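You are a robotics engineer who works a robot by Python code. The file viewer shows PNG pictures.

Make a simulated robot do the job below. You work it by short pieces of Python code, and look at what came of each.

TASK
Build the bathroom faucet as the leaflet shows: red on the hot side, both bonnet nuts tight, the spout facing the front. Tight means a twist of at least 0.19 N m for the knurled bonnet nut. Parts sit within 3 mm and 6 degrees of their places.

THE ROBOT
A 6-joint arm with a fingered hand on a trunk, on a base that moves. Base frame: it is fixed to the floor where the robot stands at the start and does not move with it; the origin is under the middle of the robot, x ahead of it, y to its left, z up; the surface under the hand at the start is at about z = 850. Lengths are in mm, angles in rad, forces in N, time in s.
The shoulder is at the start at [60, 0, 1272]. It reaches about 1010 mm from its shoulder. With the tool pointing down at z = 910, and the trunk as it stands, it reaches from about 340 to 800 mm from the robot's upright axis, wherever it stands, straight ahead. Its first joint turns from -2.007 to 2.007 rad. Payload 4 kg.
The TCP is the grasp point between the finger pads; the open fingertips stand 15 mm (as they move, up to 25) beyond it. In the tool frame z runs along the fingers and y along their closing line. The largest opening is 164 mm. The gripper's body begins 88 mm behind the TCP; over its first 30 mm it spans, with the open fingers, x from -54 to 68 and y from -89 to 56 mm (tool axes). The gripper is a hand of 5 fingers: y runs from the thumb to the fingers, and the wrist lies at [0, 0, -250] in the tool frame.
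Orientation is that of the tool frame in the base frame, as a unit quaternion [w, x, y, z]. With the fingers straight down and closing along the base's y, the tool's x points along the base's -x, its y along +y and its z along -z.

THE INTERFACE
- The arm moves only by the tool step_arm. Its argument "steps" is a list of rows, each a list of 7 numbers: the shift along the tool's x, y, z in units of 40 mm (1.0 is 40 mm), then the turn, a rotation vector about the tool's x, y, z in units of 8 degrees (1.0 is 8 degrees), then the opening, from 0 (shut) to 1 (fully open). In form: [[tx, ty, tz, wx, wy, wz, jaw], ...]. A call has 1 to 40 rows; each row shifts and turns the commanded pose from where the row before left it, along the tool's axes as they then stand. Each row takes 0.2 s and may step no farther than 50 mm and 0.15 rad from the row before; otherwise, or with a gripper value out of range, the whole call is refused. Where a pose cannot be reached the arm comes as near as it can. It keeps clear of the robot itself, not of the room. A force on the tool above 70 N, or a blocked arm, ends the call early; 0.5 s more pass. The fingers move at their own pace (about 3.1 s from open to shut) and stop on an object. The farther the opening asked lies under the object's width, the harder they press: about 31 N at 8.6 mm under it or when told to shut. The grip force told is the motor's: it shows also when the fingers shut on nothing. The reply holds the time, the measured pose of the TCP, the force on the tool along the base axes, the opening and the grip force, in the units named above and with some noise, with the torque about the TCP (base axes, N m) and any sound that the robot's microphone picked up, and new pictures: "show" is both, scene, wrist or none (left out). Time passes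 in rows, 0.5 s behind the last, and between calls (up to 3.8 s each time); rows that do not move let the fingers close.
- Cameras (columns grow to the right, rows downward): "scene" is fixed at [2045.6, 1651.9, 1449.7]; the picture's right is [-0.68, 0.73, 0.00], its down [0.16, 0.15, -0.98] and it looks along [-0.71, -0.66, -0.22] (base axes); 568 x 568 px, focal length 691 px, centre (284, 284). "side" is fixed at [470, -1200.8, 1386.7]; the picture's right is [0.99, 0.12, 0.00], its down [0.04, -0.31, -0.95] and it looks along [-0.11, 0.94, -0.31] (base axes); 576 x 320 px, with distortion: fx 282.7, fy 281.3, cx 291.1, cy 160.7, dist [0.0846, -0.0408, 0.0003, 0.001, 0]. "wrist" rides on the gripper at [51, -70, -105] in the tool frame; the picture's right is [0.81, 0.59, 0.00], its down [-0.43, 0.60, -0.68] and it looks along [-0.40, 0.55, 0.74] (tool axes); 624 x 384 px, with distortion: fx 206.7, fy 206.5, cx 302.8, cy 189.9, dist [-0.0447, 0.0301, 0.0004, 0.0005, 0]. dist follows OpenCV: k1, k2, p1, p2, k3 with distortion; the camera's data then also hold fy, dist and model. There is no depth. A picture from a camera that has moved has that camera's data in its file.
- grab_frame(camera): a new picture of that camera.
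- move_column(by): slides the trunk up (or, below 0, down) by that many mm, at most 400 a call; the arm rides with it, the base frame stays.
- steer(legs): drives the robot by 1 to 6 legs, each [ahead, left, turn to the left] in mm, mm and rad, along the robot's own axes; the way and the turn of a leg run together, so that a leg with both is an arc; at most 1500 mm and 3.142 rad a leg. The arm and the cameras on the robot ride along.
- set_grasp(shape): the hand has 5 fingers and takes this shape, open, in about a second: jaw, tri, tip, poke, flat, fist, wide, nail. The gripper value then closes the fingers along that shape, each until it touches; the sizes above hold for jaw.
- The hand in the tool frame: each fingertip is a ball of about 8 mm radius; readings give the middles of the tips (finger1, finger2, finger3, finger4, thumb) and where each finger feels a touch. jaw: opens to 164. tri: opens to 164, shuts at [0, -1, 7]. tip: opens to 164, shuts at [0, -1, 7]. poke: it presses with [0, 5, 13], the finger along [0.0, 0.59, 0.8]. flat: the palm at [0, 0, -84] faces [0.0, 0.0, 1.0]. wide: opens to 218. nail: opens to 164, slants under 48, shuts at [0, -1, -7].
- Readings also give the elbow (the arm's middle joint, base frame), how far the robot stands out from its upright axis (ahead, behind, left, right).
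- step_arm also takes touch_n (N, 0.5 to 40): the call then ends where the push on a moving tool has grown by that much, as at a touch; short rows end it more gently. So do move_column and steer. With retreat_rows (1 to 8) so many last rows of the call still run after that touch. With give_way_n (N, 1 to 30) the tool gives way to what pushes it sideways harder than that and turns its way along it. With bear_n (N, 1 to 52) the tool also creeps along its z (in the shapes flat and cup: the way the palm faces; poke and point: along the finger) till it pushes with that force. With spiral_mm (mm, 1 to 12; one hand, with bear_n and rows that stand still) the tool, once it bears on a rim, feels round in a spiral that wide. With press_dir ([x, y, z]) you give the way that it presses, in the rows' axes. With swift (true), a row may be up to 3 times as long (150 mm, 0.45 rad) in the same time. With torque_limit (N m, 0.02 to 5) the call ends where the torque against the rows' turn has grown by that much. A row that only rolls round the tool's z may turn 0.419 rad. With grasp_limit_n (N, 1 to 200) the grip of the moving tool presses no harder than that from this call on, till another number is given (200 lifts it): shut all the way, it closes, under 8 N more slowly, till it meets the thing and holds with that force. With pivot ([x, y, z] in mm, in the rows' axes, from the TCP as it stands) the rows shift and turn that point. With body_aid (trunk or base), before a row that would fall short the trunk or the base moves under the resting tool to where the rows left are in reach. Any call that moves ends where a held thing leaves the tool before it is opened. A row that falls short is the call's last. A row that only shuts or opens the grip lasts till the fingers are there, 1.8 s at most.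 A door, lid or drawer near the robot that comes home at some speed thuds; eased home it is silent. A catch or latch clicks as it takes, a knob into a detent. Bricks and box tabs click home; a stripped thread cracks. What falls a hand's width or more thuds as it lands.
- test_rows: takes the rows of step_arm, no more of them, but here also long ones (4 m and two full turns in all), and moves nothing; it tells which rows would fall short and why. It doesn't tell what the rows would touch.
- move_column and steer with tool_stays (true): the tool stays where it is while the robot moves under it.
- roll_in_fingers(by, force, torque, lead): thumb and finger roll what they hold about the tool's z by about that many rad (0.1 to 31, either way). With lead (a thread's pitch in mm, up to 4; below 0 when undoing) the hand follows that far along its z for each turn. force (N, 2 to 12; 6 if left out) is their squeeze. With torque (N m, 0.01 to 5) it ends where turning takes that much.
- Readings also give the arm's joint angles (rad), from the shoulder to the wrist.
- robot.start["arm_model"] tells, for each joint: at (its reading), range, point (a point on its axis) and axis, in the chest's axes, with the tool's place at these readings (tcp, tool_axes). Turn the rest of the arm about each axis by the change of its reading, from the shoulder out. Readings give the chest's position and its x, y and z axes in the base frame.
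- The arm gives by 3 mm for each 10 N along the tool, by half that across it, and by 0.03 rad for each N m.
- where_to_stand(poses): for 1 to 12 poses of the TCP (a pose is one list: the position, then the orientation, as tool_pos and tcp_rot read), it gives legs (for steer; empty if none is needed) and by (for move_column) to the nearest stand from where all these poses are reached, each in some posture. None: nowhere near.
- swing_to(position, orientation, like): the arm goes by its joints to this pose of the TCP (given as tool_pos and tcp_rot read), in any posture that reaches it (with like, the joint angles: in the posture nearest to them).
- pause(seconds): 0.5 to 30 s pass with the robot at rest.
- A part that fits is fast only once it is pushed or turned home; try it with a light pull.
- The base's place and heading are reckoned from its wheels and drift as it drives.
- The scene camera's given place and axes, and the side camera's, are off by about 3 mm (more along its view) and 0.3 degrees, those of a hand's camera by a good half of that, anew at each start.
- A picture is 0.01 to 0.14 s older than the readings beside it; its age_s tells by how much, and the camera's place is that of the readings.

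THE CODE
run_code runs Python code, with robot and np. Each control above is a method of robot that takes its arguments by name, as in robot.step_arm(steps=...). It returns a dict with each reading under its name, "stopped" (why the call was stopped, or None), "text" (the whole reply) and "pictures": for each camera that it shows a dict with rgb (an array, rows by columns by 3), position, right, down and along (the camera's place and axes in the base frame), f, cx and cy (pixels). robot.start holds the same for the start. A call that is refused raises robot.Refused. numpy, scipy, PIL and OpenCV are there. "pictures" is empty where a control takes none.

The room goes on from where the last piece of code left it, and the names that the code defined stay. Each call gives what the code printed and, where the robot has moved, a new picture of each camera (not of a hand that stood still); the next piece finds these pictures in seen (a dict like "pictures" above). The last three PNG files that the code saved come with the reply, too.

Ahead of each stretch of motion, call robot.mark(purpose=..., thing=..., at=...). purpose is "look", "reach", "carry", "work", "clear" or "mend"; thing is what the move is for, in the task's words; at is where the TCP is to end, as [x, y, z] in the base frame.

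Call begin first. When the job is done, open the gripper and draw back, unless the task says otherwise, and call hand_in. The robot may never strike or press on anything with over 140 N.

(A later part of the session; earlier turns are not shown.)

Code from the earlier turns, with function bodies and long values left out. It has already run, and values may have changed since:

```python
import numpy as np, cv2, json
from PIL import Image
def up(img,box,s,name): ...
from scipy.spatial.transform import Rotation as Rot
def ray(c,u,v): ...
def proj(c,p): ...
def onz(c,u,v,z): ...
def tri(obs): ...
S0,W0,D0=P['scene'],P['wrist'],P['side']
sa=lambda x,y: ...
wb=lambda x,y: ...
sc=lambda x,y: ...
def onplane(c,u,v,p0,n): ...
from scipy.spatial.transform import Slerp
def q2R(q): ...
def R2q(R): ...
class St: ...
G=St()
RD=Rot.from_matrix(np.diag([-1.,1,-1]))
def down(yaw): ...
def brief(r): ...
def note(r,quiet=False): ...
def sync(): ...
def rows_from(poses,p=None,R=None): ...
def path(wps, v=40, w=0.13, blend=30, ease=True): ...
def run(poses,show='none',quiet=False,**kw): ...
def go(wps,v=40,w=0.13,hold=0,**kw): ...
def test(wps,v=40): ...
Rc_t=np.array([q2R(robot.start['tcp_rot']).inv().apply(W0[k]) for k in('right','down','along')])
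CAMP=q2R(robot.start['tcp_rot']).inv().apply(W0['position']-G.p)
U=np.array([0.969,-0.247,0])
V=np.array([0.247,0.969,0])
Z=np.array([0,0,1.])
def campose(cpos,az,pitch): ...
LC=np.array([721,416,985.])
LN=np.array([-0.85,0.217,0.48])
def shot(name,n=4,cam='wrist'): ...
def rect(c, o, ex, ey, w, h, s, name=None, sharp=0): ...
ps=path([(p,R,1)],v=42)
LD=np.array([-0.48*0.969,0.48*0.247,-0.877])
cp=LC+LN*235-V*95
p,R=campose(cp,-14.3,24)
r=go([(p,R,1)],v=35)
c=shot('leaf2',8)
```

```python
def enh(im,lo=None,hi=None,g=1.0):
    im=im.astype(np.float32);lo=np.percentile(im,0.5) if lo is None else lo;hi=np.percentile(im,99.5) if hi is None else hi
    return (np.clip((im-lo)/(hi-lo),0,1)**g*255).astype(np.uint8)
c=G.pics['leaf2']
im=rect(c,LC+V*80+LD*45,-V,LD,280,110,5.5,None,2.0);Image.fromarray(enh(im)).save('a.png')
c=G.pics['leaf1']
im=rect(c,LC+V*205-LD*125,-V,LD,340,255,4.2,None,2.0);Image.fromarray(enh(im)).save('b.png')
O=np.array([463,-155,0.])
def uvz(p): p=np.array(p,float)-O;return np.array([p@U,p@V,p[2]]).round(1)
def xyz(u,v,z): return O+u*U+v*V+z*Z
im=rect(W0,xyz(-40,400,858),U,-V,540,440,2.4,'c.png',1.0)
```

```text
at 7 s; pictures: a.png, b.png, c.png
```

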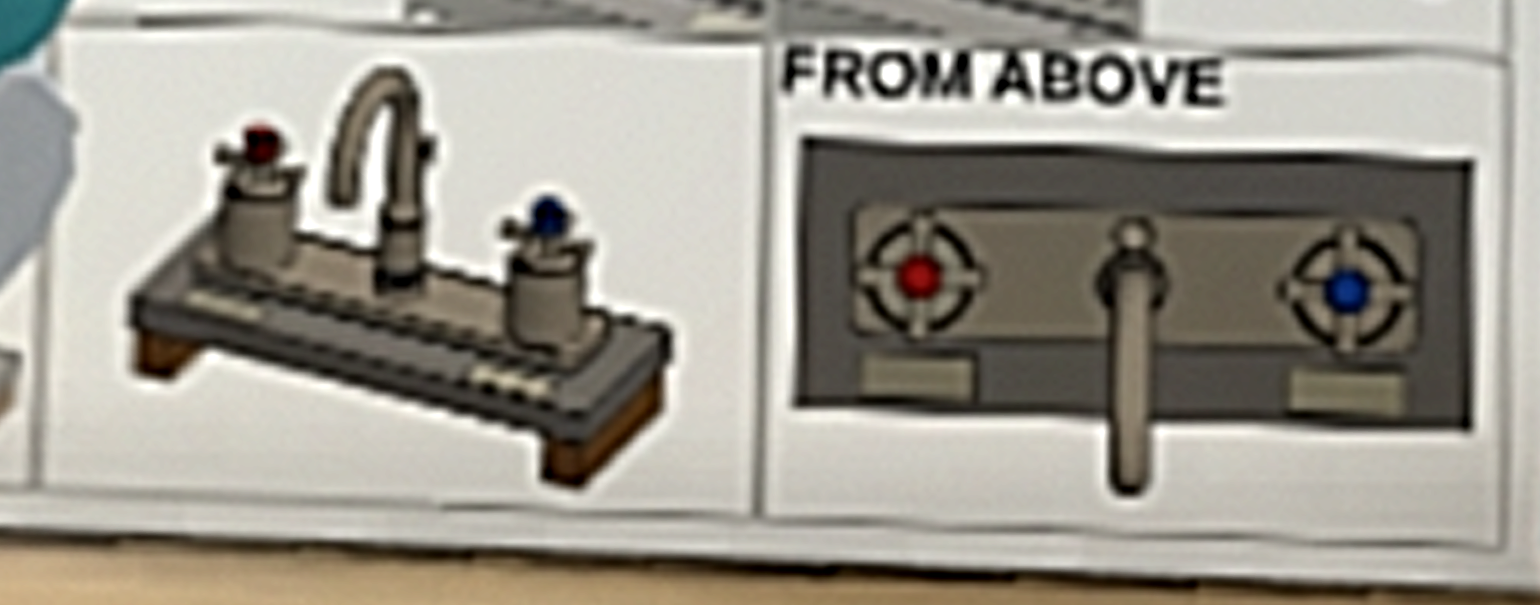

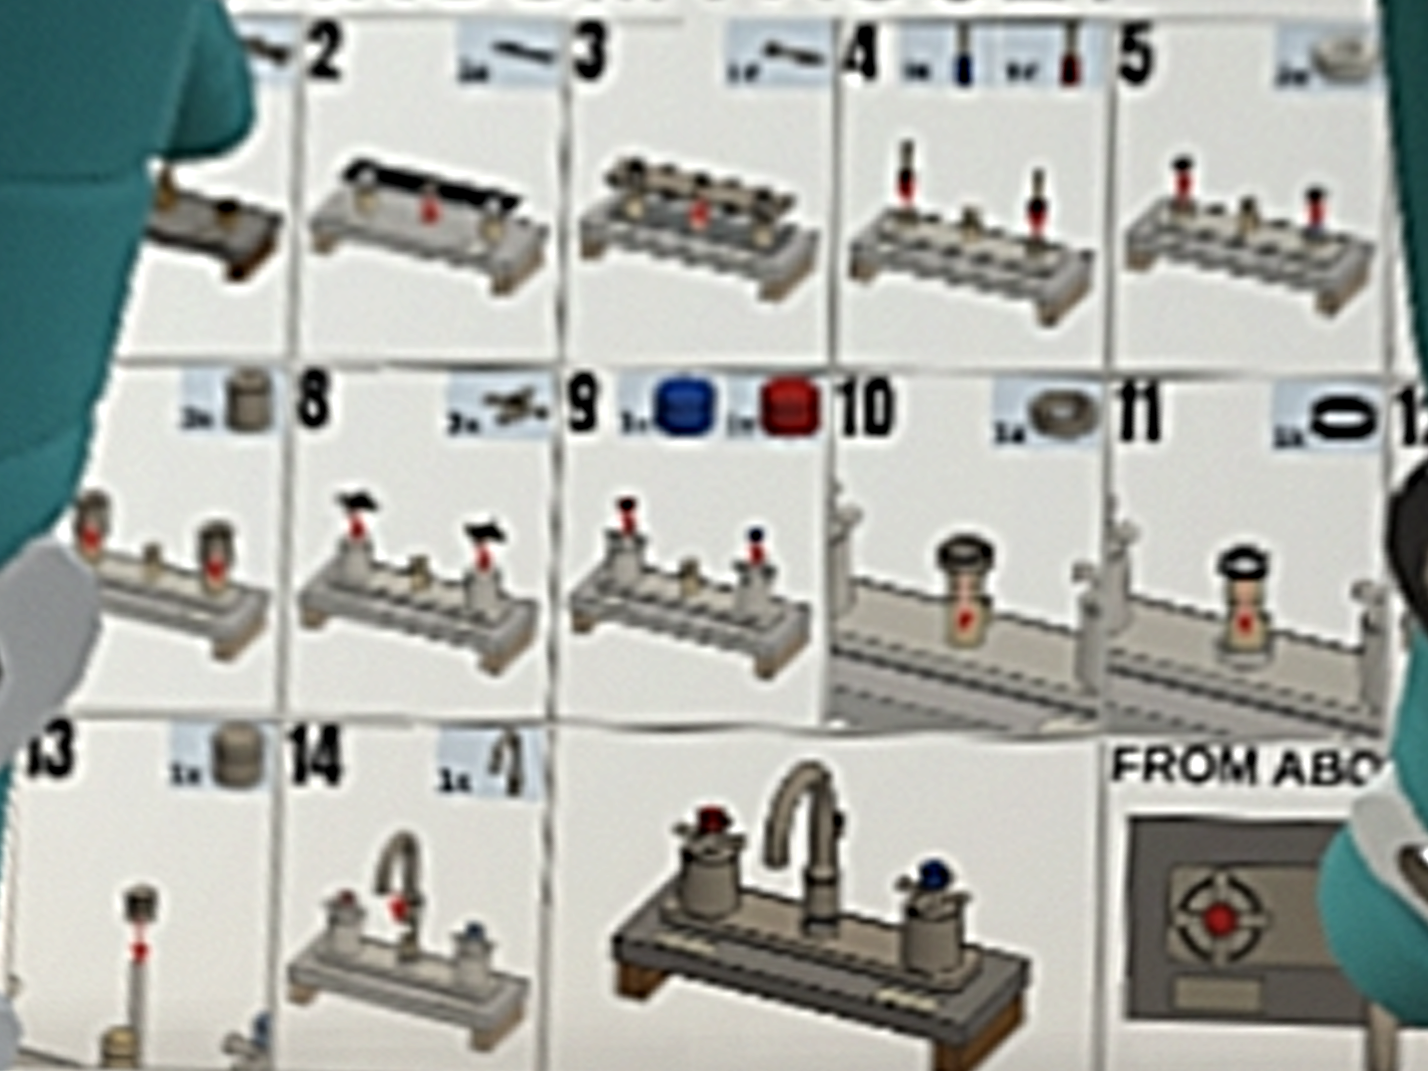

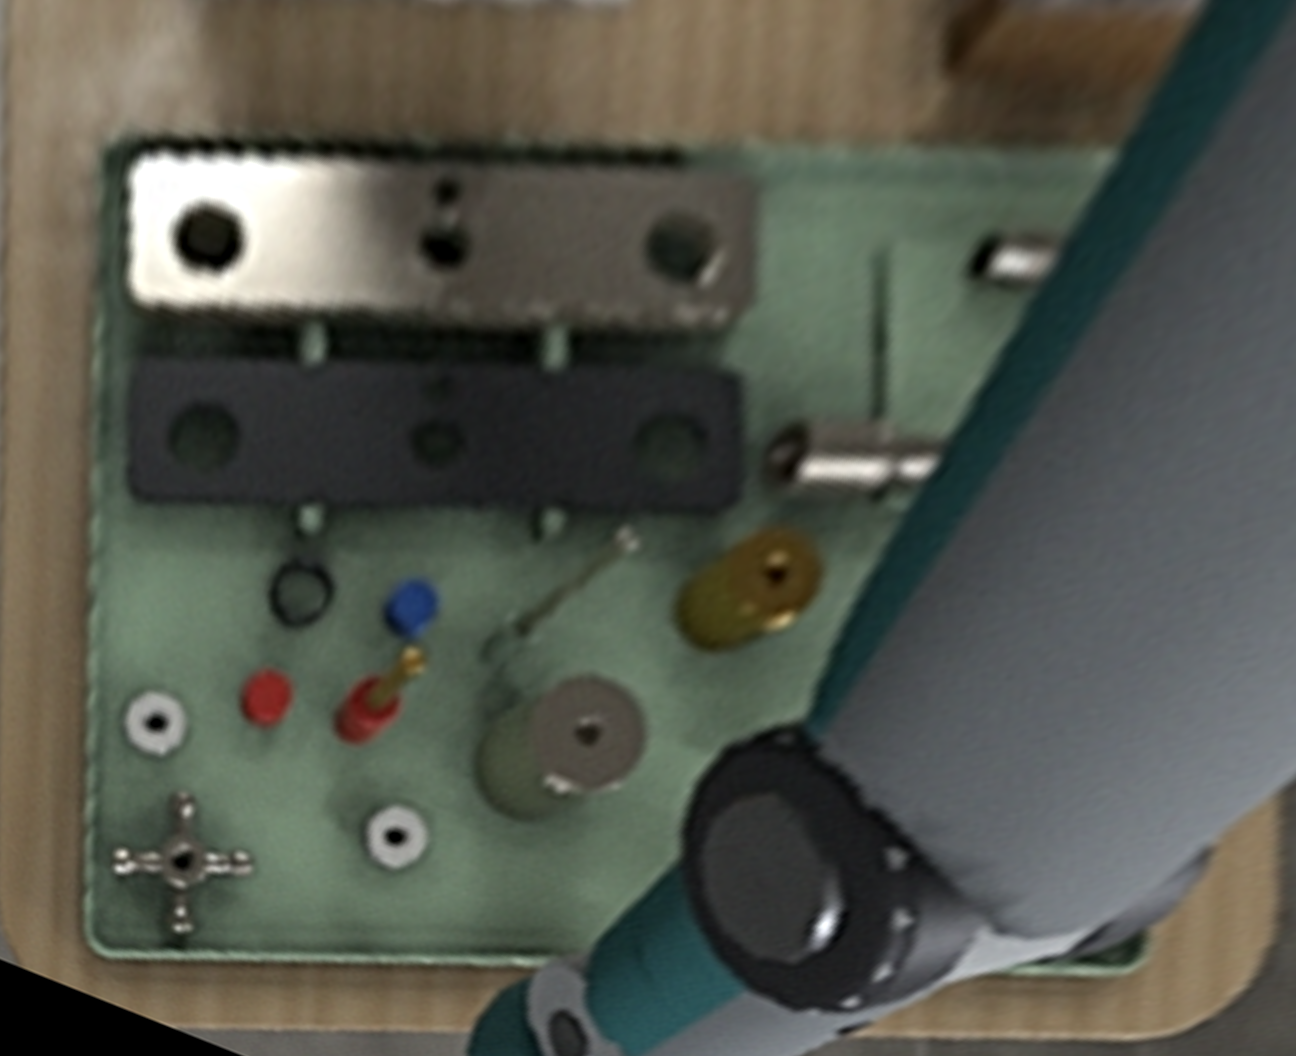

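```python
print('leg',uvz(onz(S0,99,555,0)),'shelf',uvz(tri([(S0,93,537)]+[(S0,93,537)])[0]) if False else uvz(onz(S0,92.5,537,70)))
print('scale',[uvz(onz(S0,*p,20)) for p in [(40,493),(57,527),(0,545)]])
print('robot',uvz([0,0,0]))
pc=np.array([430,60,1215.])
robot.mark(purpose='clear',thing='leaflet',at=pc.tolist())
wps=[(G.p+LN*70+Z*30,Slerp([0,1],Rot.concatenate([G.R,down(30)]))(0.2),1),(pc,down(30),1)]
test(wps)
r=go(wps,v=40,w=0.14)
```

```text
leg [469.8  -8.2   0. ] shelf [485.2 -18.3  70. ]
scale [array([ 544.6, -513.9,   20. ]), array([ 553.2, -230.2,   20. ]), array([ 752.5, -224.6,   20. ])]
robot [-486.9   35.8    0. ]
every row is in reach
fingertips at the last pose, as now bent (base frame): [[351.0, -27.0, 1227.0], [348.0, 96.0, 1209.0], [440.0, 149.0, 1209.0], [545.0, 85.0, 1227.0], [475.0, -18.0, 1209.0]]
{'t': 10.8, 'stopped': None, 'tool_pos': [430.2, 59.6, 1216.6], 'wrist_force': [0.0, 0.2, -0.1], 'wrist_torque': [0.02, -0.01, 0.0], 'grip_width': 163.9, 'finger_force': 0.1}
   yaw/tilt [30.1 -0.   0.1] joints [-0.155, -0.106, 0.0, 2.178, 0.002, 1.066, -1.943]
    joints allow a turn about the tool's z of : [4.887, -1.047]
at 11 s; pictures: scene, wrist, side
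```

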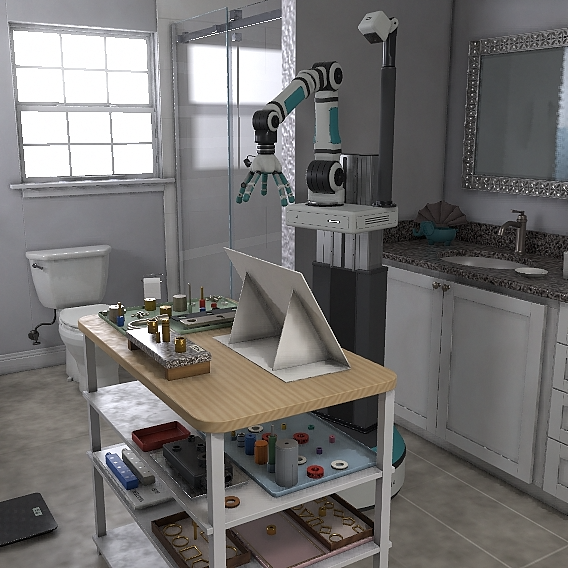

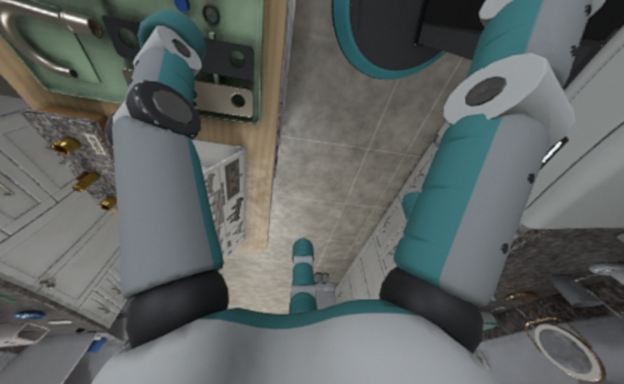

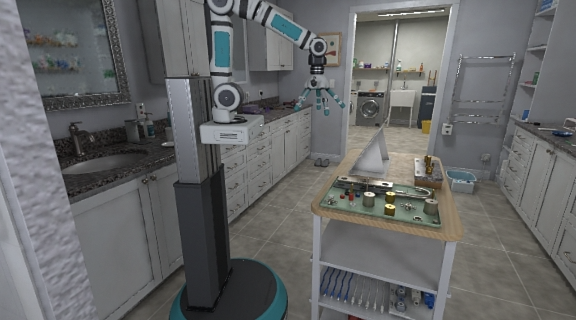

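```python
def leg_to(cur,tgt):
    x,y,h=cur;th=tgt[2]-h
    d=Rot.from_euler('z',-h).apply([tgt[0]-x,tgt[1]-y,0])[:2]
    Vm=np.eye(2) if abs(th)<1e-6 else np.array([[np.sin(th),-(1-np.cos(th))],[1-np.cos(th),np.sin(th)]])/th
    t=np.linalg.solve(Vm,d);return [float(t[0]),float(t[1]),float(th)]
H0=np.radians(-14.3)
def st(u,v,h): q=xyz(u,v,0);return [q[0],q[1],H0+np.radians(h)]
cur=G.last['robot x, y, heading']
t1=st(-450,880,0);t2=st(-38,1310,-90)
L=[leg_to(cur,t1)];print(L,t1)
robot.mark(purpose='reach',thing='gasket',at=xyz(380,230,1215).tolist())
r=note(robot.steer(legs=L));sync();print(r['robot x, y, heading'])
```

```text
[[141.3173905837887, 834.9552292121734, -0.24958208303518914]] [np.float64(244.30999999999997), np.float64(808.87), np.float64(-0.24958208303518914)]
{'t': 15.3, 'stopped': None, 'tool_pos': [662.0, 717.2, 1215.6], 'wrist_force': [-0.1, -0.4, 0.2], 'wrist_torque': [0.01, -0.02, 0.03], 'grip_width': 163.9, 'finger_force': 0.1}
   yaw/tilt [15.4 -0.2 -0. ] joints [-0.154, -0.108, 0.0, 2.18, 0.002, 1.066, -1.944]
[228.2, 768.2, -0.255]
at 15 s; pictures: scene, wrist, side
```

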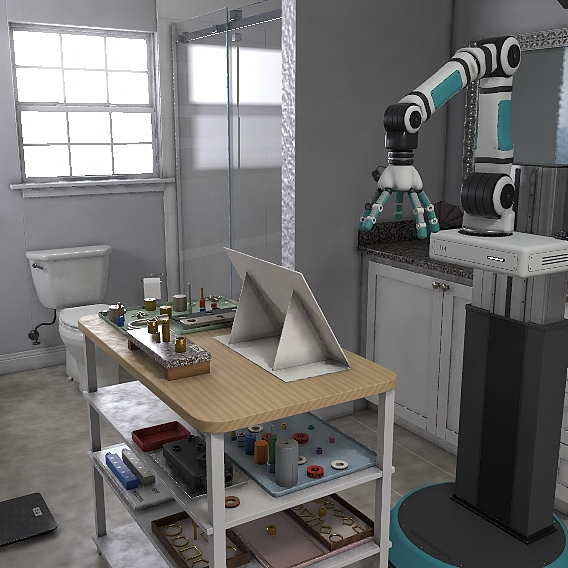

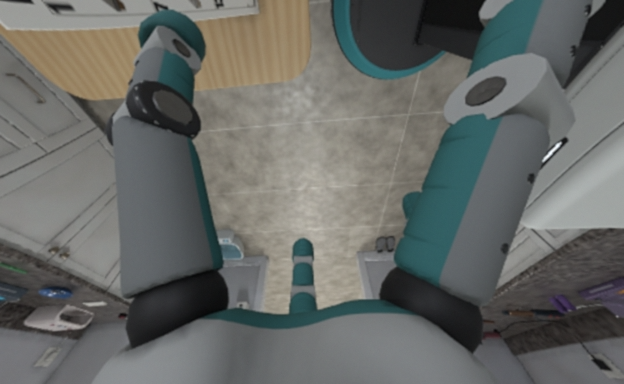

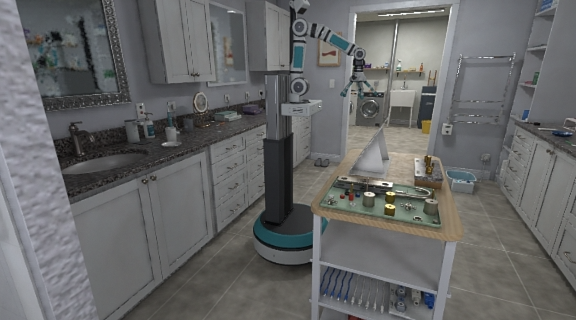

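```python
c=seen['wrist']
print('cart edge',[uvz(onz(c,*p,850)) for p in [(310,30),(250,86),(100,99)]])
cur=G.last['robot x, y, heading']
t2=st(-38,1320,-90);t3=st(150,1320,-90)
L=[leg_to(cur,t2),leg_to(t2,t3)];print(L)
r=note(robot.steer(legs=L));sync();print(r['robot x, y, heading'],uvz(r['robot x, y, heading'][:2]+[0]))
```

```text
cart edge [array([-39.9, 847.2, 850. ]), array([ 95.7, 928.8, 850. ]), array([436.3, 918.9, 850. ])]
[[-53.57125648084828, 706.9329017745999, -1.5653784098300858], [0.000910357881801132, 187.99717997664553, 0.0]]
{'t': 21.4, 'stopped': None, 'tool_pos': [882.9, 666.3, 1216.4], 'wrist_force': [-1.2, -0.6, 0.0], 'wrist_torque': [0.0, 0.02, -0.01], 'grip_width': 163.9, 'finger_force': 0.1}
   yaw/tilt [-72.2  -0.2  -0. ] joints [-0.157, -0.106, 0.0, 2.178, 0.0, 1.066, -1.941]
    cut short : leg 1
[916.6, 1099.8, -1.787] [ 129.6 1327.9    0. ]
at 21 s; pictures: scene, wrist, side
```

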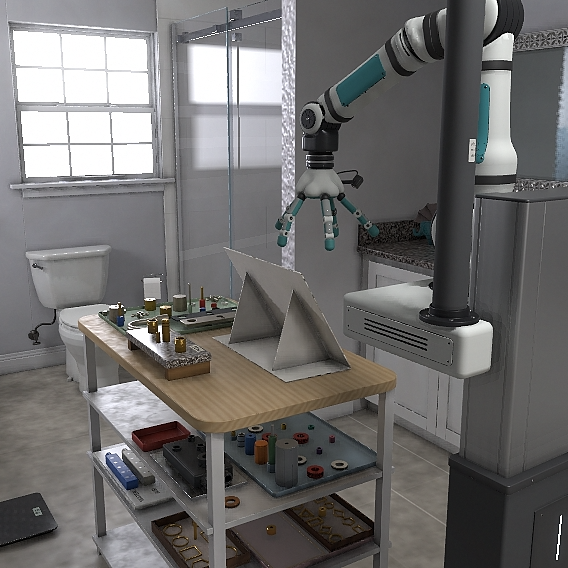

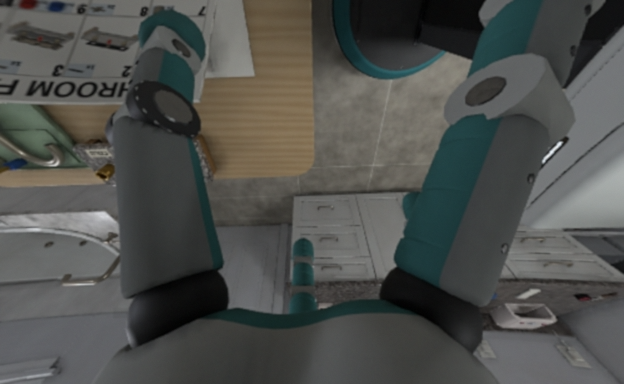

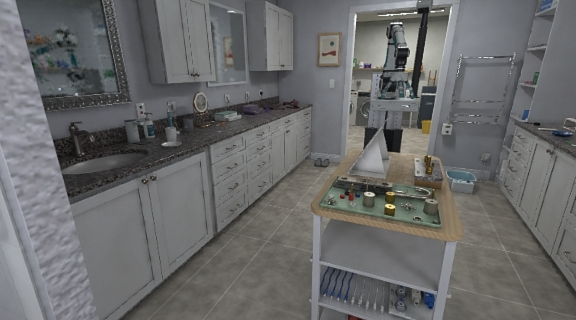

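```python
print(r['text'])
c=seen['wrist']
print('cart edge',[uvz(onz(c,*p,850)) for p in [(313,30),(314,150),(260,177),(50,186)]])
print('cab',[uvz(onz(c,*p,60)) for p in [(294,195),(400,191),(250,226),(50,212)]])
up(c['rgb'],(0,0,420,300),3,'a.png')
```

```text
t: 21.4
tool_pos: [882.9, 666.3, 1216.4]
tcp_rot: [0.001, 0.589, 0.808, -0.001]
wrist_force: [-1.2, -0.6, 0.0]
wrist_torque: [0.0, 0.02, -0.01]
grip_width: 163.9
finger_force: 0.1
shape: nail
fingertips: [[112.4, -35.7, -10.4], [53.8, 72.2, 7.1], [-52.7, 73.1, 6.6], [-112.2, -36.2, -11.2], [-0.4, -89.9, 6.3]]
joint angles: [-0.157, -0.106, 0.0, 2.178, 0.0, 1.066, -1.941]
elbow: [902.6, 1041.3, 1628.1]
trunk travel left (down, up): [-800.0, 190.0]
robot x, y, heading: [916.6, 1099.8, -1.787]
stands out: [559.0, 316.0, 308.0, 308.0]
chest position: [917.1, 1098.2, 1272.3]
chest axes: [[-0.2135, -0.9769, -0.0006], [0.9769, -0.2135, -0.0014], [0.0012, -0.0009, 1.0]]
cut short: leg 1
cart edge [array([156.2, 919.5, 850. ]), array([411.4, 913.3, 850. ]), array([492.5, 751.8, 850. ]), array([484.4, 103.1, 850. ])]
cab [array([1331.8,  745.3,   60. ]), array([1344.5, 1637.7,   60. ]), array([1730.4,  266.7,   60. ]), array([ 1398.3, -1523.1,    60. ])]
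at 21 s; pictures: a.png
```

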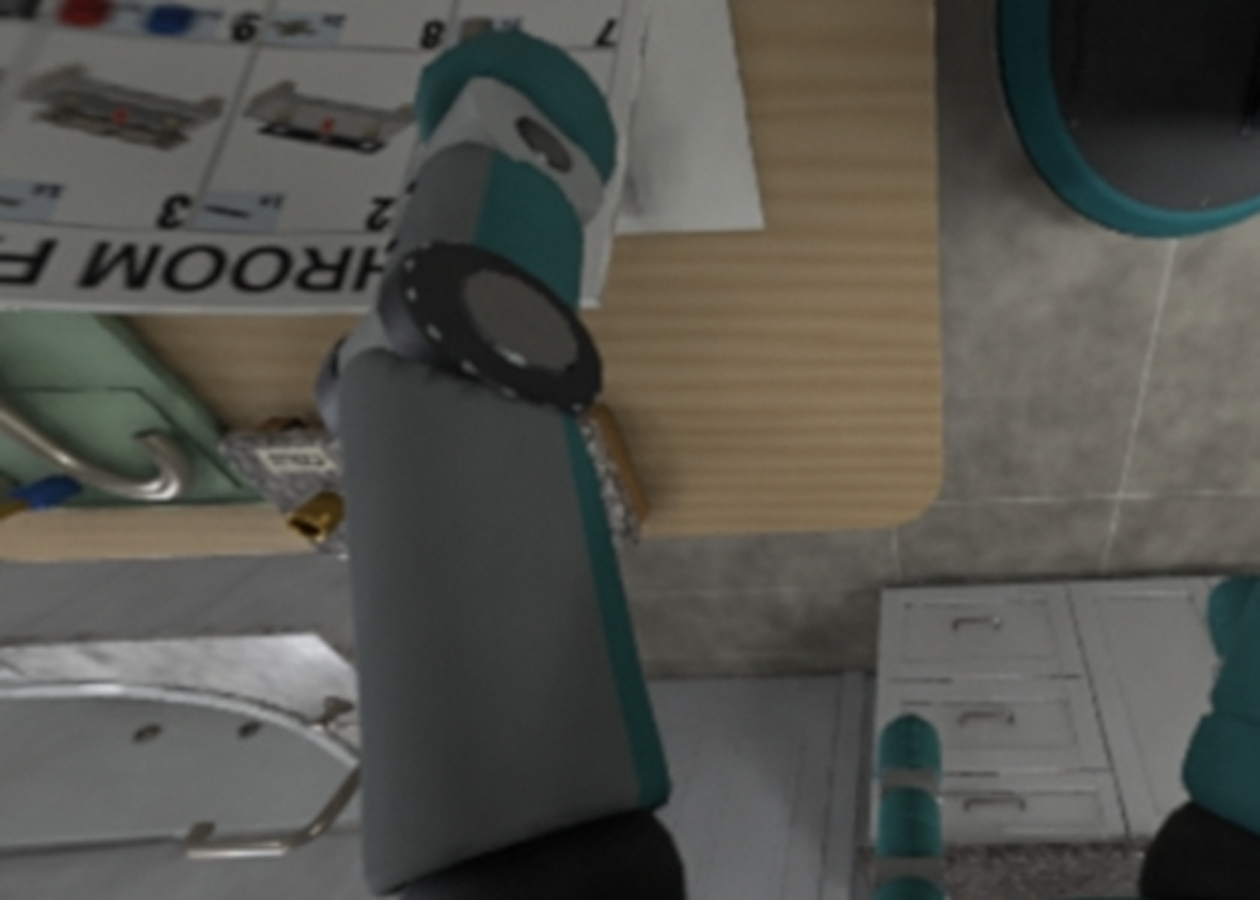

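```python
cur=G.last['robot x, y, heading']
t2=st(480,1315,-90);t3=st(890,900,-180);t4=st(885,640,-180)
L=[leg_to(cur,t2),leg_to(t2,t3),leg_to(t3,t4)];print(L)
r=note(robot.steer(legs=L));sync();print(r['robot x, y, heading'],uvz(r['robot x, y, heading'][:2]+[0]))
c=shot('drive3');up(c['rgb'],(0,0,520,300),2.5,'a.png')
```

```text
[[18.828233148077683, 350.1388063168196, -0.033378409830085776], [3.9300695156904664, 647.9437464043478, -1.5707963267948966], [5.001184004960012, 259.9960757560555, 0.0]]
{'t': 29.3, 'stopped': None, 'tool_pos': [1028.4, 330.7, 1216.0], 'wrist_force': [-0.5, -0.8, -0.1], 'wrist_torque': [-0.01, 0.0, 0.01], 'grip_width': 163.9, 'finger_force': 0.0}
   yaw/tilt [-1.652e+02 -2.000e-01  1.000e-01] joints [-0.152, -0.108, 0.0, 2.18, 0.002, 1.066, -1.946]
    cut short : leg 2
[1458.9, 269.8, 2.873] [860.1 657.6   0. ]
at 29 s; pictures: scene, wrist, side, a.png
```

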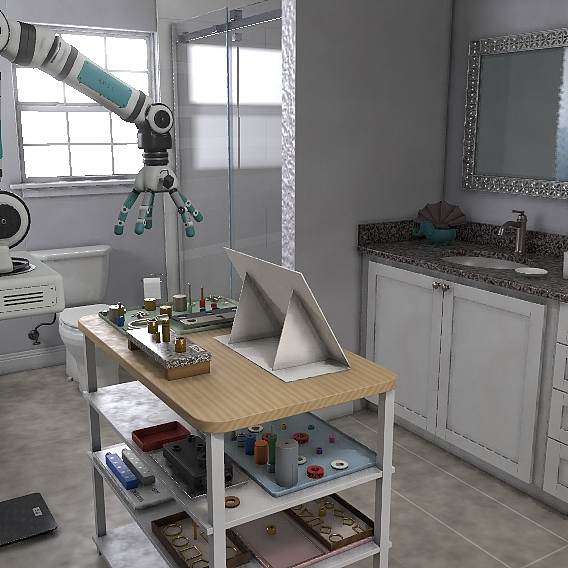

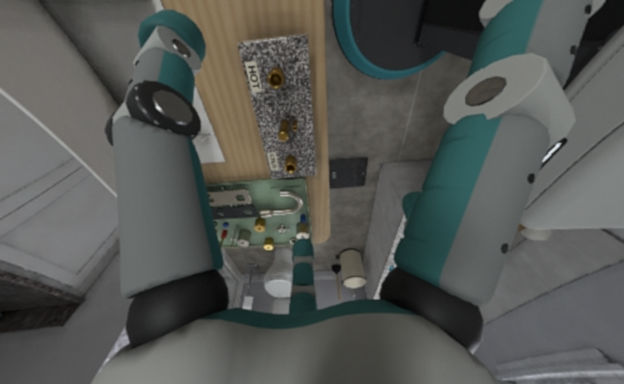

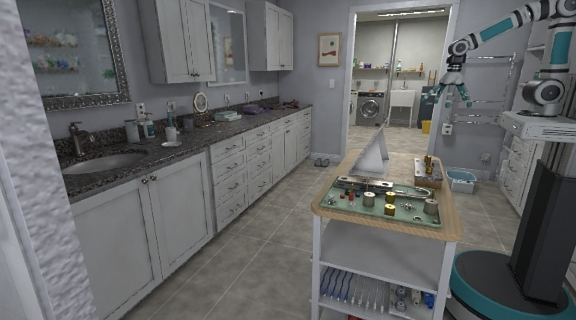

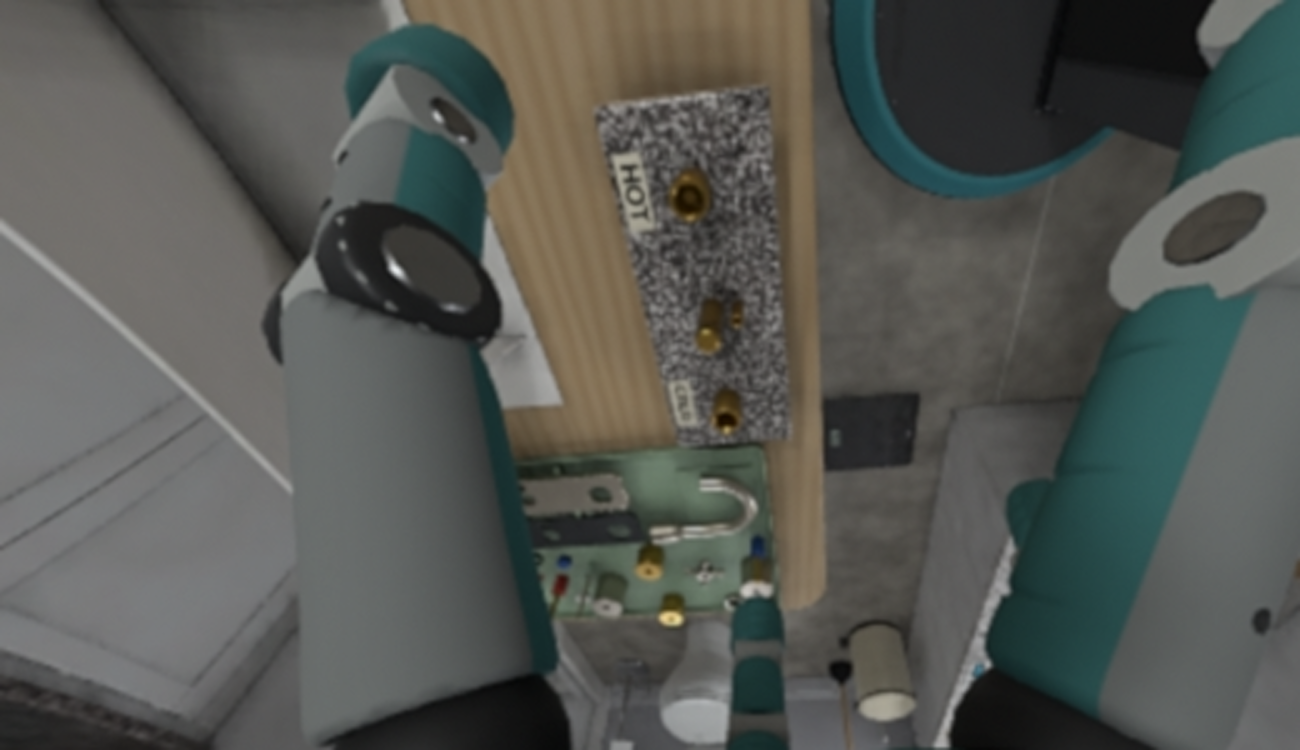

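```python
c=G.pics['drive3'];f=lambda x,y,s=2.5,x0=0,y0=0:(x0+(x+.5)/s-.5,y0+(y+.5)/s-.5)
print('cart edge',[uvz(onz(c,*f(*p),850)) for p in [(808,30),(815,250),(824,560),(790,611)]])
print('scale',[uvz(onz(c,*f(*p),20)) for p in [(826,398),(919,393),(913,464)]])
print('tub',[uvz(onz(c,*f(*p),0)) for p in [(951,408),(1075,402),(915,620)]])
print('tray',[uvz(onz(c,*f(*p),862)) for p in [(764,446),(520,459),(560,616)]])
print('stone',[uvz(onz(c,*f(*p),903)) for p in [(596,106),(768,86),(790,438),(678,444)]])
print('valves',[uvz(onz(c,*f(*p),936)) for p in [(689,203),(726,421)]])
print('base rim',[uvz(onz(c,*f(*p),150)) for p in [(832,40),(880,160),(970,198)]])
```

```text
cart edge [array([472. , 678.9, 850. ]), array([469.2, 528.2, 850. ]), array([460.2,  83.8, 850. ]), array([399.7, -45. , 850. ])]
scale [array([ 530.9, -207.7,   20. ]), array([ 808.7, -222.9,   20. ]), array([ 812.7, -510. ,   20. ])]
tub [array([ 918.7, -305.4,    0. ]), array([1301. , -327.8,    0. ]), array([  907.6, -1533. ,     0. ])]
tray [array([399.1, 319.1, 862. ]), array([109.4, 335. , 862. ]), array([ 25.5,   2. , 862. ])]
stone [array([325.3, 660. , 903. ]), array([440.8, 656.2, 903. ]), array([430.7, 360.1, 903. ]), array([313.9, 366.4, 903. ])]
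valves [array([379.7, 601.2, 936. ]), array([374.3, 413.9, 936. ])]
base rim [array([560.1, 636.2, 150. ]), array([649.8, 440.1, 150. ]), array([837.9, 347.9, 150. ])]
at 29 s; pictures: none, as the robot has not moved
```

```python
cur=G.last['robot x, y, heading']
t4=st(797,160,-181)
L=[leg_to(cur,t4)];print(L)
r=note(robot.steer(legs=L));sync();print(r['robot x, y, heading'],uvz(r['robot x, y, heading'][:2]+[0]))
c=shot('drive4');up(c['rgb'],(0,0,520,300),2.5,'a.png')
```

```text
[[-218006.6608435833, -2011612.3536430635, -6.281628029144926]]
Traceback (most recent call last):
  File "code15", line 5, in <module>
    r=note(robot.steer(legs=L));sync();print(r['robot x, y, heading'],uvz(r['robot x, y, heading'][:2]+[0]))
           ~~~~~~~~~~~^^^^^^^^
Refused: -218006.6608435833 is not a number from -1500 to 1500
at 29 s; pictures: none, as the robot has not moved
```

```python
t4[2]+=2*np.pi
L=[leg_to(cur,t4)];print(L);assert abs(L[0][2])<0.1
r=note(robot.steer(legs=L));sync();print(r['robot x, y, heading'],uvz(r['robot x, y, heading'][:2]+[0]))
c=shot('drive4');up(c['rgb'],(0,0,520,300),2.5,'a.png')
```

```text
[[54.046018447163355, 498.6987000894407, 0.0015572780346602144]]
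{'t': 32.7, 'stopped': None, 'tool_pos': [852.8, -109.4, 1216.6], 'wrist_force': [-0.8, 0.2, 1.0], 'wrist_torque': [0.0, 0.0, -0.01], 'grip_width': 163.9, 'finger_force': 0.0}
   yaw/tilt [-1.659e+02 -1.000e-01 -0.000e+00] joints [-0.155, -0.108, 0.0, 2.18, 0.002, 1.066, -1.943]
[1282.1, -168.7, 2.862] [797.1 189.    0. ]
at 33 s; pictures: scene, wrist, side, a.png
```

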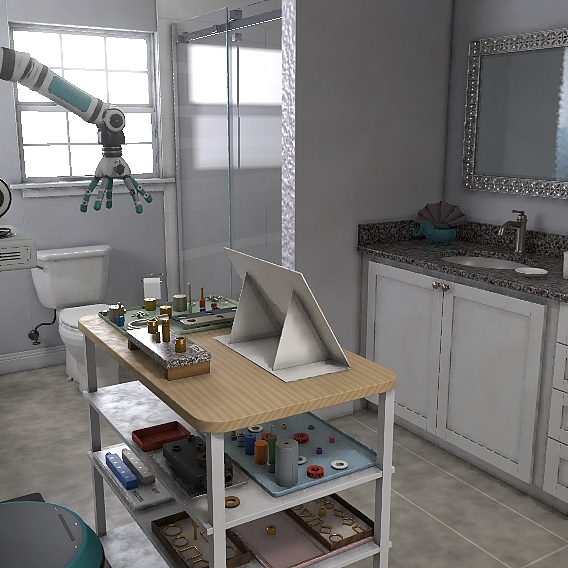

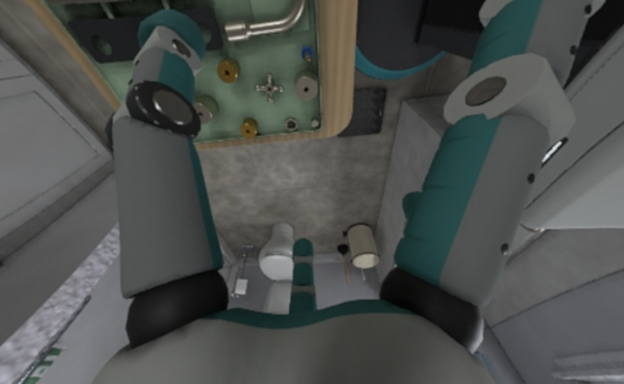

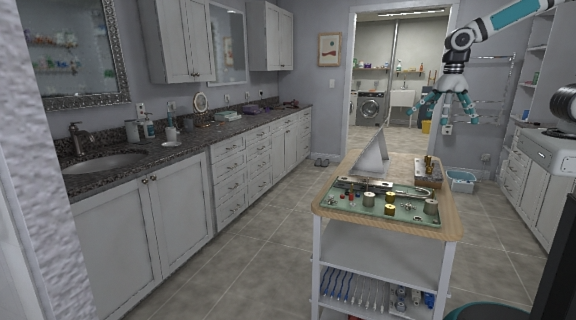

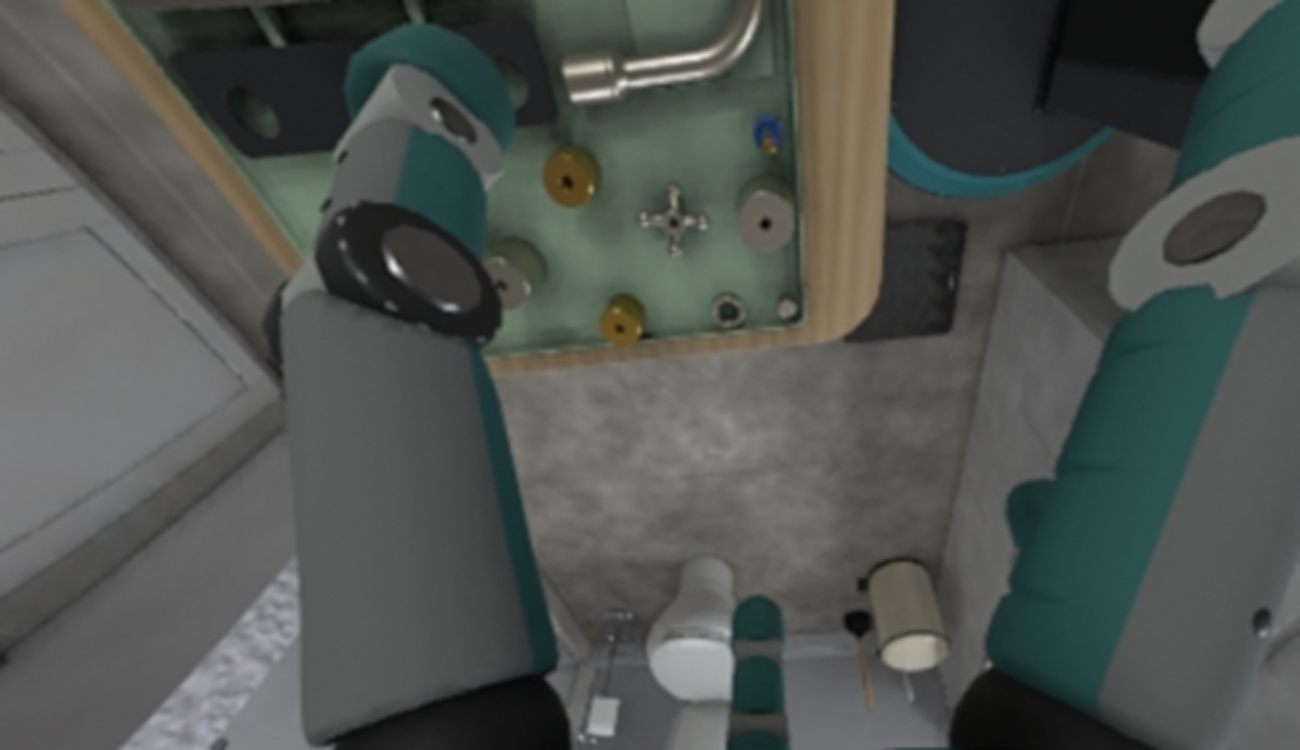

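```python
c=G.pics['drive4']
print('cart edge',[uvz(onz(c,*f(*p),850)) for p in [(893,30),(884,250),(780,347),(520,372)]])
im=rect(c,xyz(-60,400,858),U,-V,540,440,2.4,'a.png',1.0)
for z in (858,):
  for u,v in [(-15,110),(-5,50)]:
    q=xyz(u,v,z)
    print(robot.where_to_stand(poses=[q.tolist()+R2q(down(165))])['text'])
    print(robot.test_rows(steps=rows_from([(q,down(165),0.3)]))['text'])
```

```text
cart edge [array([469. , 201.9, 850. ]), array([467.2,  51.4, 850. ]), array([365.5, -32.3, 850. ]), array([ 90.3, -24.5, 850. ])]
legs: [[600.0, 600.0, 0.0]]
by: 0.0
would fall short: row 1 (row 1: the arm is stretched; short by 15.0 mm and 0.017 rad; the last pose is in reach with the trunk moved by -100.0 mm; with body_aid the robot looks for a place from which the rows are in reach)
fingertips at the last pose, as now bent (base frame): [[593.0, -38.0, 869.0], [508.0, -128.0, 852.0], [405.0, -100.0, 852.0], [376.0, 20.0, 870.0], [499.0, 43.0, 852.0]]
legs: [[600.0, 600.0, 0.0]]
by: 0.0
would fall short: row 1 (row 1: the arm is stretched; short by 13.0 mm and 0.017 rad; the last pose is in reach with the trunk moved by -100.0 mm; with body_aid the robot looks for a place from which the rows are in reach)
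fingertips at the last pose, as now bent (base frame): [[588.0, -98.0, 869.0], [503.0, -188.0, 852.0], [400.0, -161.0, 852.0], [371.0, -40.0, 870.0], [493.0, -17.0, 852.0]]
at 33 s; pictures: scene, wrist, side, a.png
```

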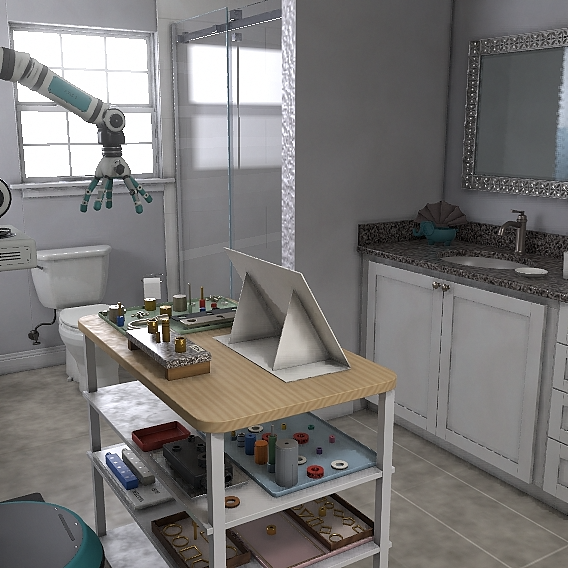

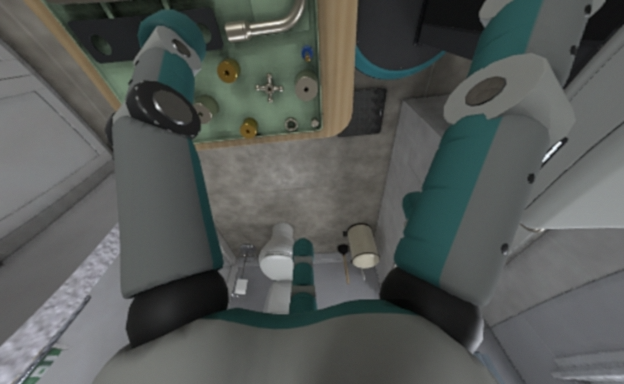

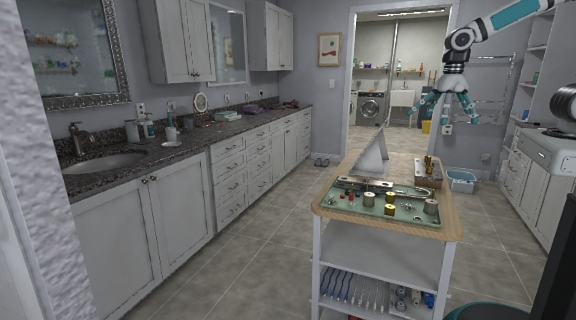

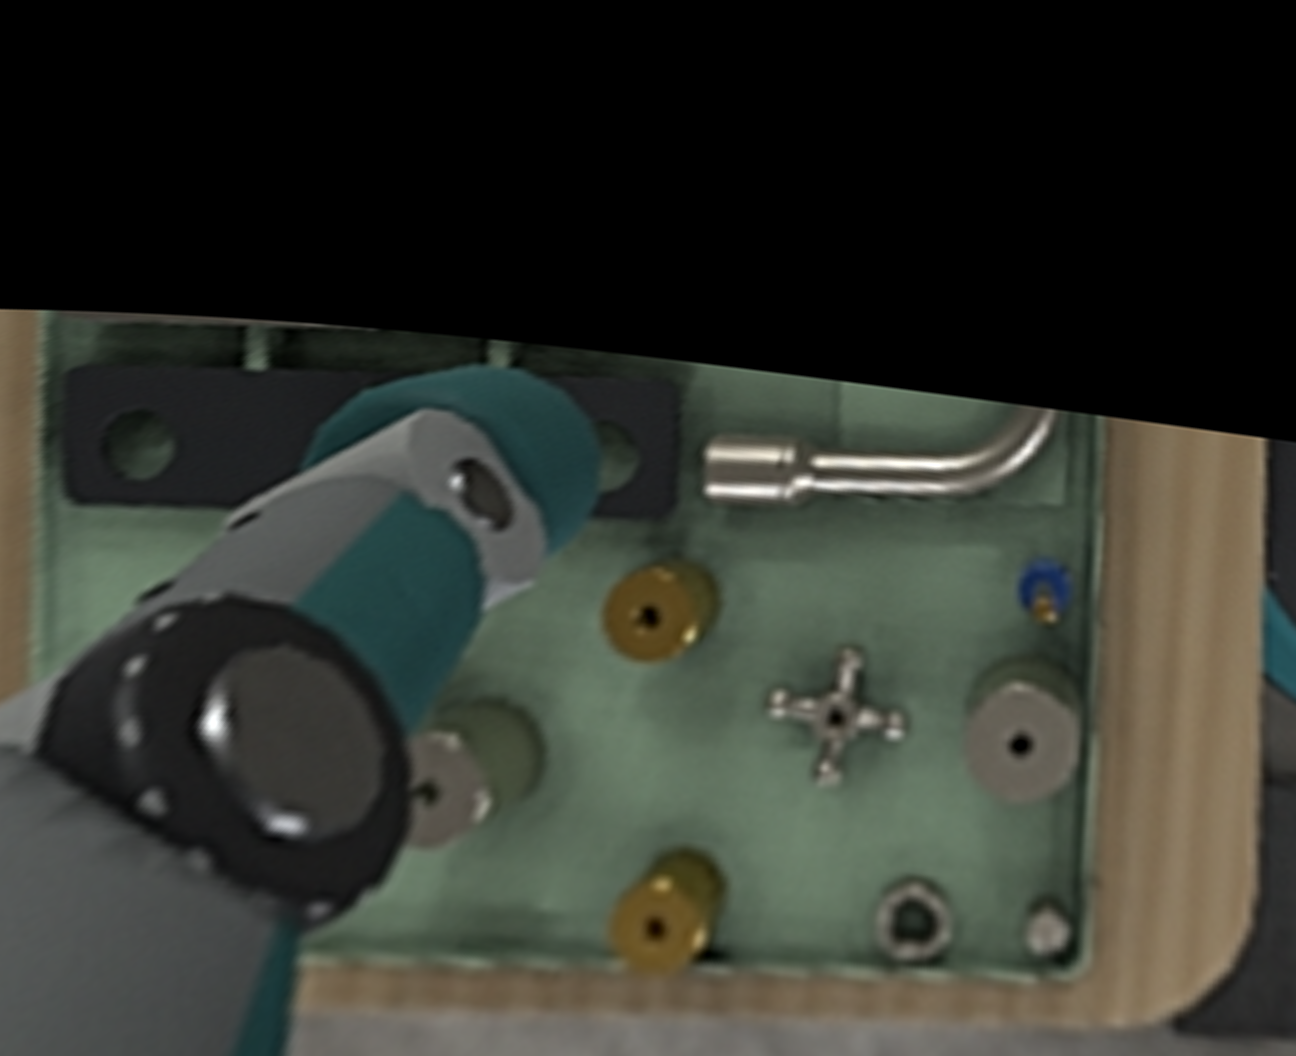

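```python
robot.mark(purpose='reach',thing='gasket',at=xyz(80,215,880).tolist())
r=note(robot.move_column(by=-130));sync()
fr=[robot.grab_frame(camera='wrist') for _ in range(8)]
print(fr[0]['text'])
for x in fr:
    c=x['pictures']['wrist'];print(x.get('tool_pos'),x.get('tcp_rot'),c['position'],c['along'])
```

```text
{'t': 34.8, 'stopped': None, 'tool_pos': [853.1, -108.2, 1086.6], 'wrist_force': [0.2, 0.5, -0.8], 'wrist_torque': [-0.02, -0.01, 0.01], 'grip_width': 163.9, 'finger_force': 0.0}
   yaw/tilt [-165.9   -0.2   -0. ] joints [-0.157, -0.108, 0.0, 2.182, 0.002, 1.065, -1.941]
taken
None None [ 884.5  -30.1 1191.8] [-0.254  -0.6277 -0.7358]
None None [ 884.5  -30.1 1191.8] [-0.254  -0.6277 -0.7358]
None None [ 884.5  -30.1 1191.8] [-0.254  -0.6277 -0.7358]
None None [ 884.5  -30.1 1191.8] [-0.254  -0.6277 -0.7358]
None None [ 884.5  -30.1 1191.8] [-0.254  -0.6277 -0.7358]
None None [ 884.5  -30.1 1191.8] [-0.254  -0.6277 -0.7358]
None None [ 884.5  -30.1 1191.8] [-0.254  -0.6277 -0.7358]
None None [ 884.5  -30.1 1191.8] [-0.254  -0.6277 -0.7358]
at 35 s; pictures: scene, wrist, side
```

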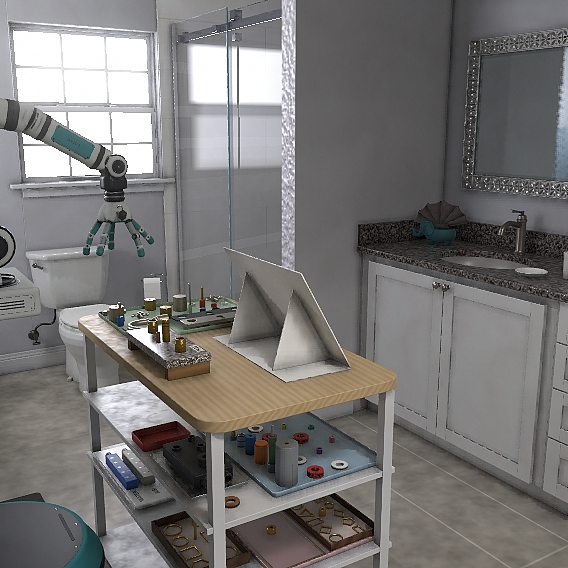

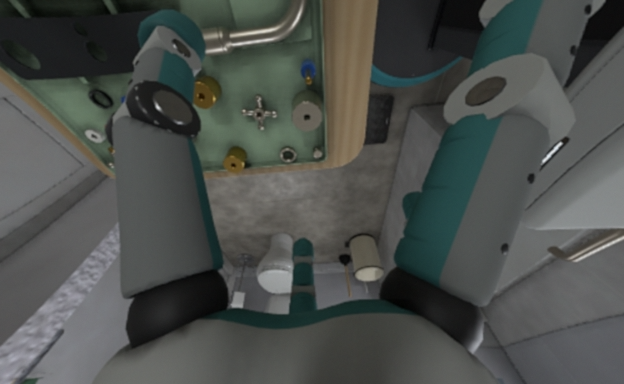

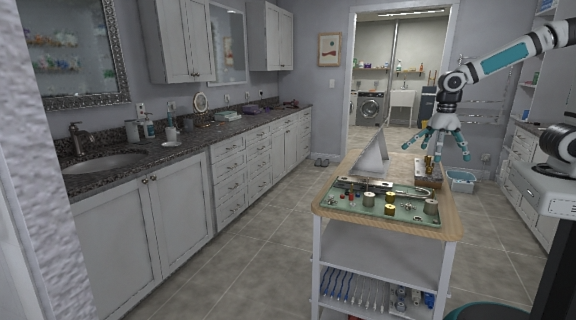

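```python
G.mount=[]
def add_mount(c):
    R=c['tR'];M=np.stack([c['right'],c['down'],c['along']],1)
    G.mount.append((R.inv().apply(c['position']-c['tp']),(R.inv()*Rot.from_matrix(M))))
for k,c in G.pics.items(): add_mount(c)
_shot=shot
def shot(name,n=4,cam='wrist'):
    c=_shot(name,n,cam)
    if cam=='wrist':
        add_mount(c);c['tips']=np.array(G.last['fingertips']);c['w']=G.last['grip_width']
    return c
def mount(): return np.mean([m[0] for m in G.mount],0),Rot.concatenate([m[1] for m in G.mount]).mean()
def camtool(c):
    mp,mR=mount();R=Rot.from_matrix(np.stack([c['right'],c['down'],c['along']],1))*mR.inv()
    return c['position']-R.apply(mp),R
shot('t0')
r=go([(xyz(215,235,1050),down(175),1)],v=40);c=shot('t1');up(c['rgb'],(100,0,520,300),3,'a.png')
print(camtool(c)[0],G.p)
r=go([(xyz(100,213,985),down(165),0.50)],v=35,hold=3);c=shot('t2');up(c['rgb'],(100,0,520,300),3,'b.png')
print(camtool(c)[0],G.p,r['fingertips'])
print(mount()[0],np.std([m[0] for m in G.mount],0))
```

```text
{'t': 36.5, 'stopped': None, 'tool_pos': [728.3, 22.6, 1050.3], 'wrist_force': [0.2, 0.5, 0.0], 'wrist_torque': [-0.02, 0.01, 0.03], 'grip_width': 163.9, 'finger_force': 0.0}
   yaw/tilt [1.751e+02 1.000e-01 2.000e-01] joints [0.061, 0.335, 0.0, 1.742, 0.003, 1.065, -1.827]
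    joints allow a turn about the tool's z of : [4.712, -1.047]
[ 728.87539942   20.44598042 1049.96501956] [ 729.38   19.61 1050.  ]
{'t': 38.5, 'stopped': None, 'tool_pos': [613.7, 26.5, 984.2], 'wrist_force': [-0.9, -0.5, -0.6], 'wrist_torque': [-0.01, -0.02, 0.0], 'grip_width': 82.2, 'finger_force': 0.2}
   yaw/tilt [ 1.651e+02  1.000e-01 -0.000e+00] joints [0.007, 0.707, 0.0, 1.34, 0.002, 1.093, -1.597]
    mean force : [-0.15, -0.35, -0.08]
    joints allow a turn about the tool's z of : [4.538, -1.396]
[614.10921136  25.1400619  982.75597449] [612.511  26.697 985.   ] [[112.4, -35.7, -10.4], [28.9, 38.5, 6.3], [-27.6, 39.1, 6.6], [-112.2, -36.2, -11.2], [0.3, -49.1, 6.0]]
[  50.42872753  -68.73649421 -104.80990862] [0.9278679  1.52000903 0.84231323]
at 38 s; pictures: scene, wrist, side, a.png, b.png
```

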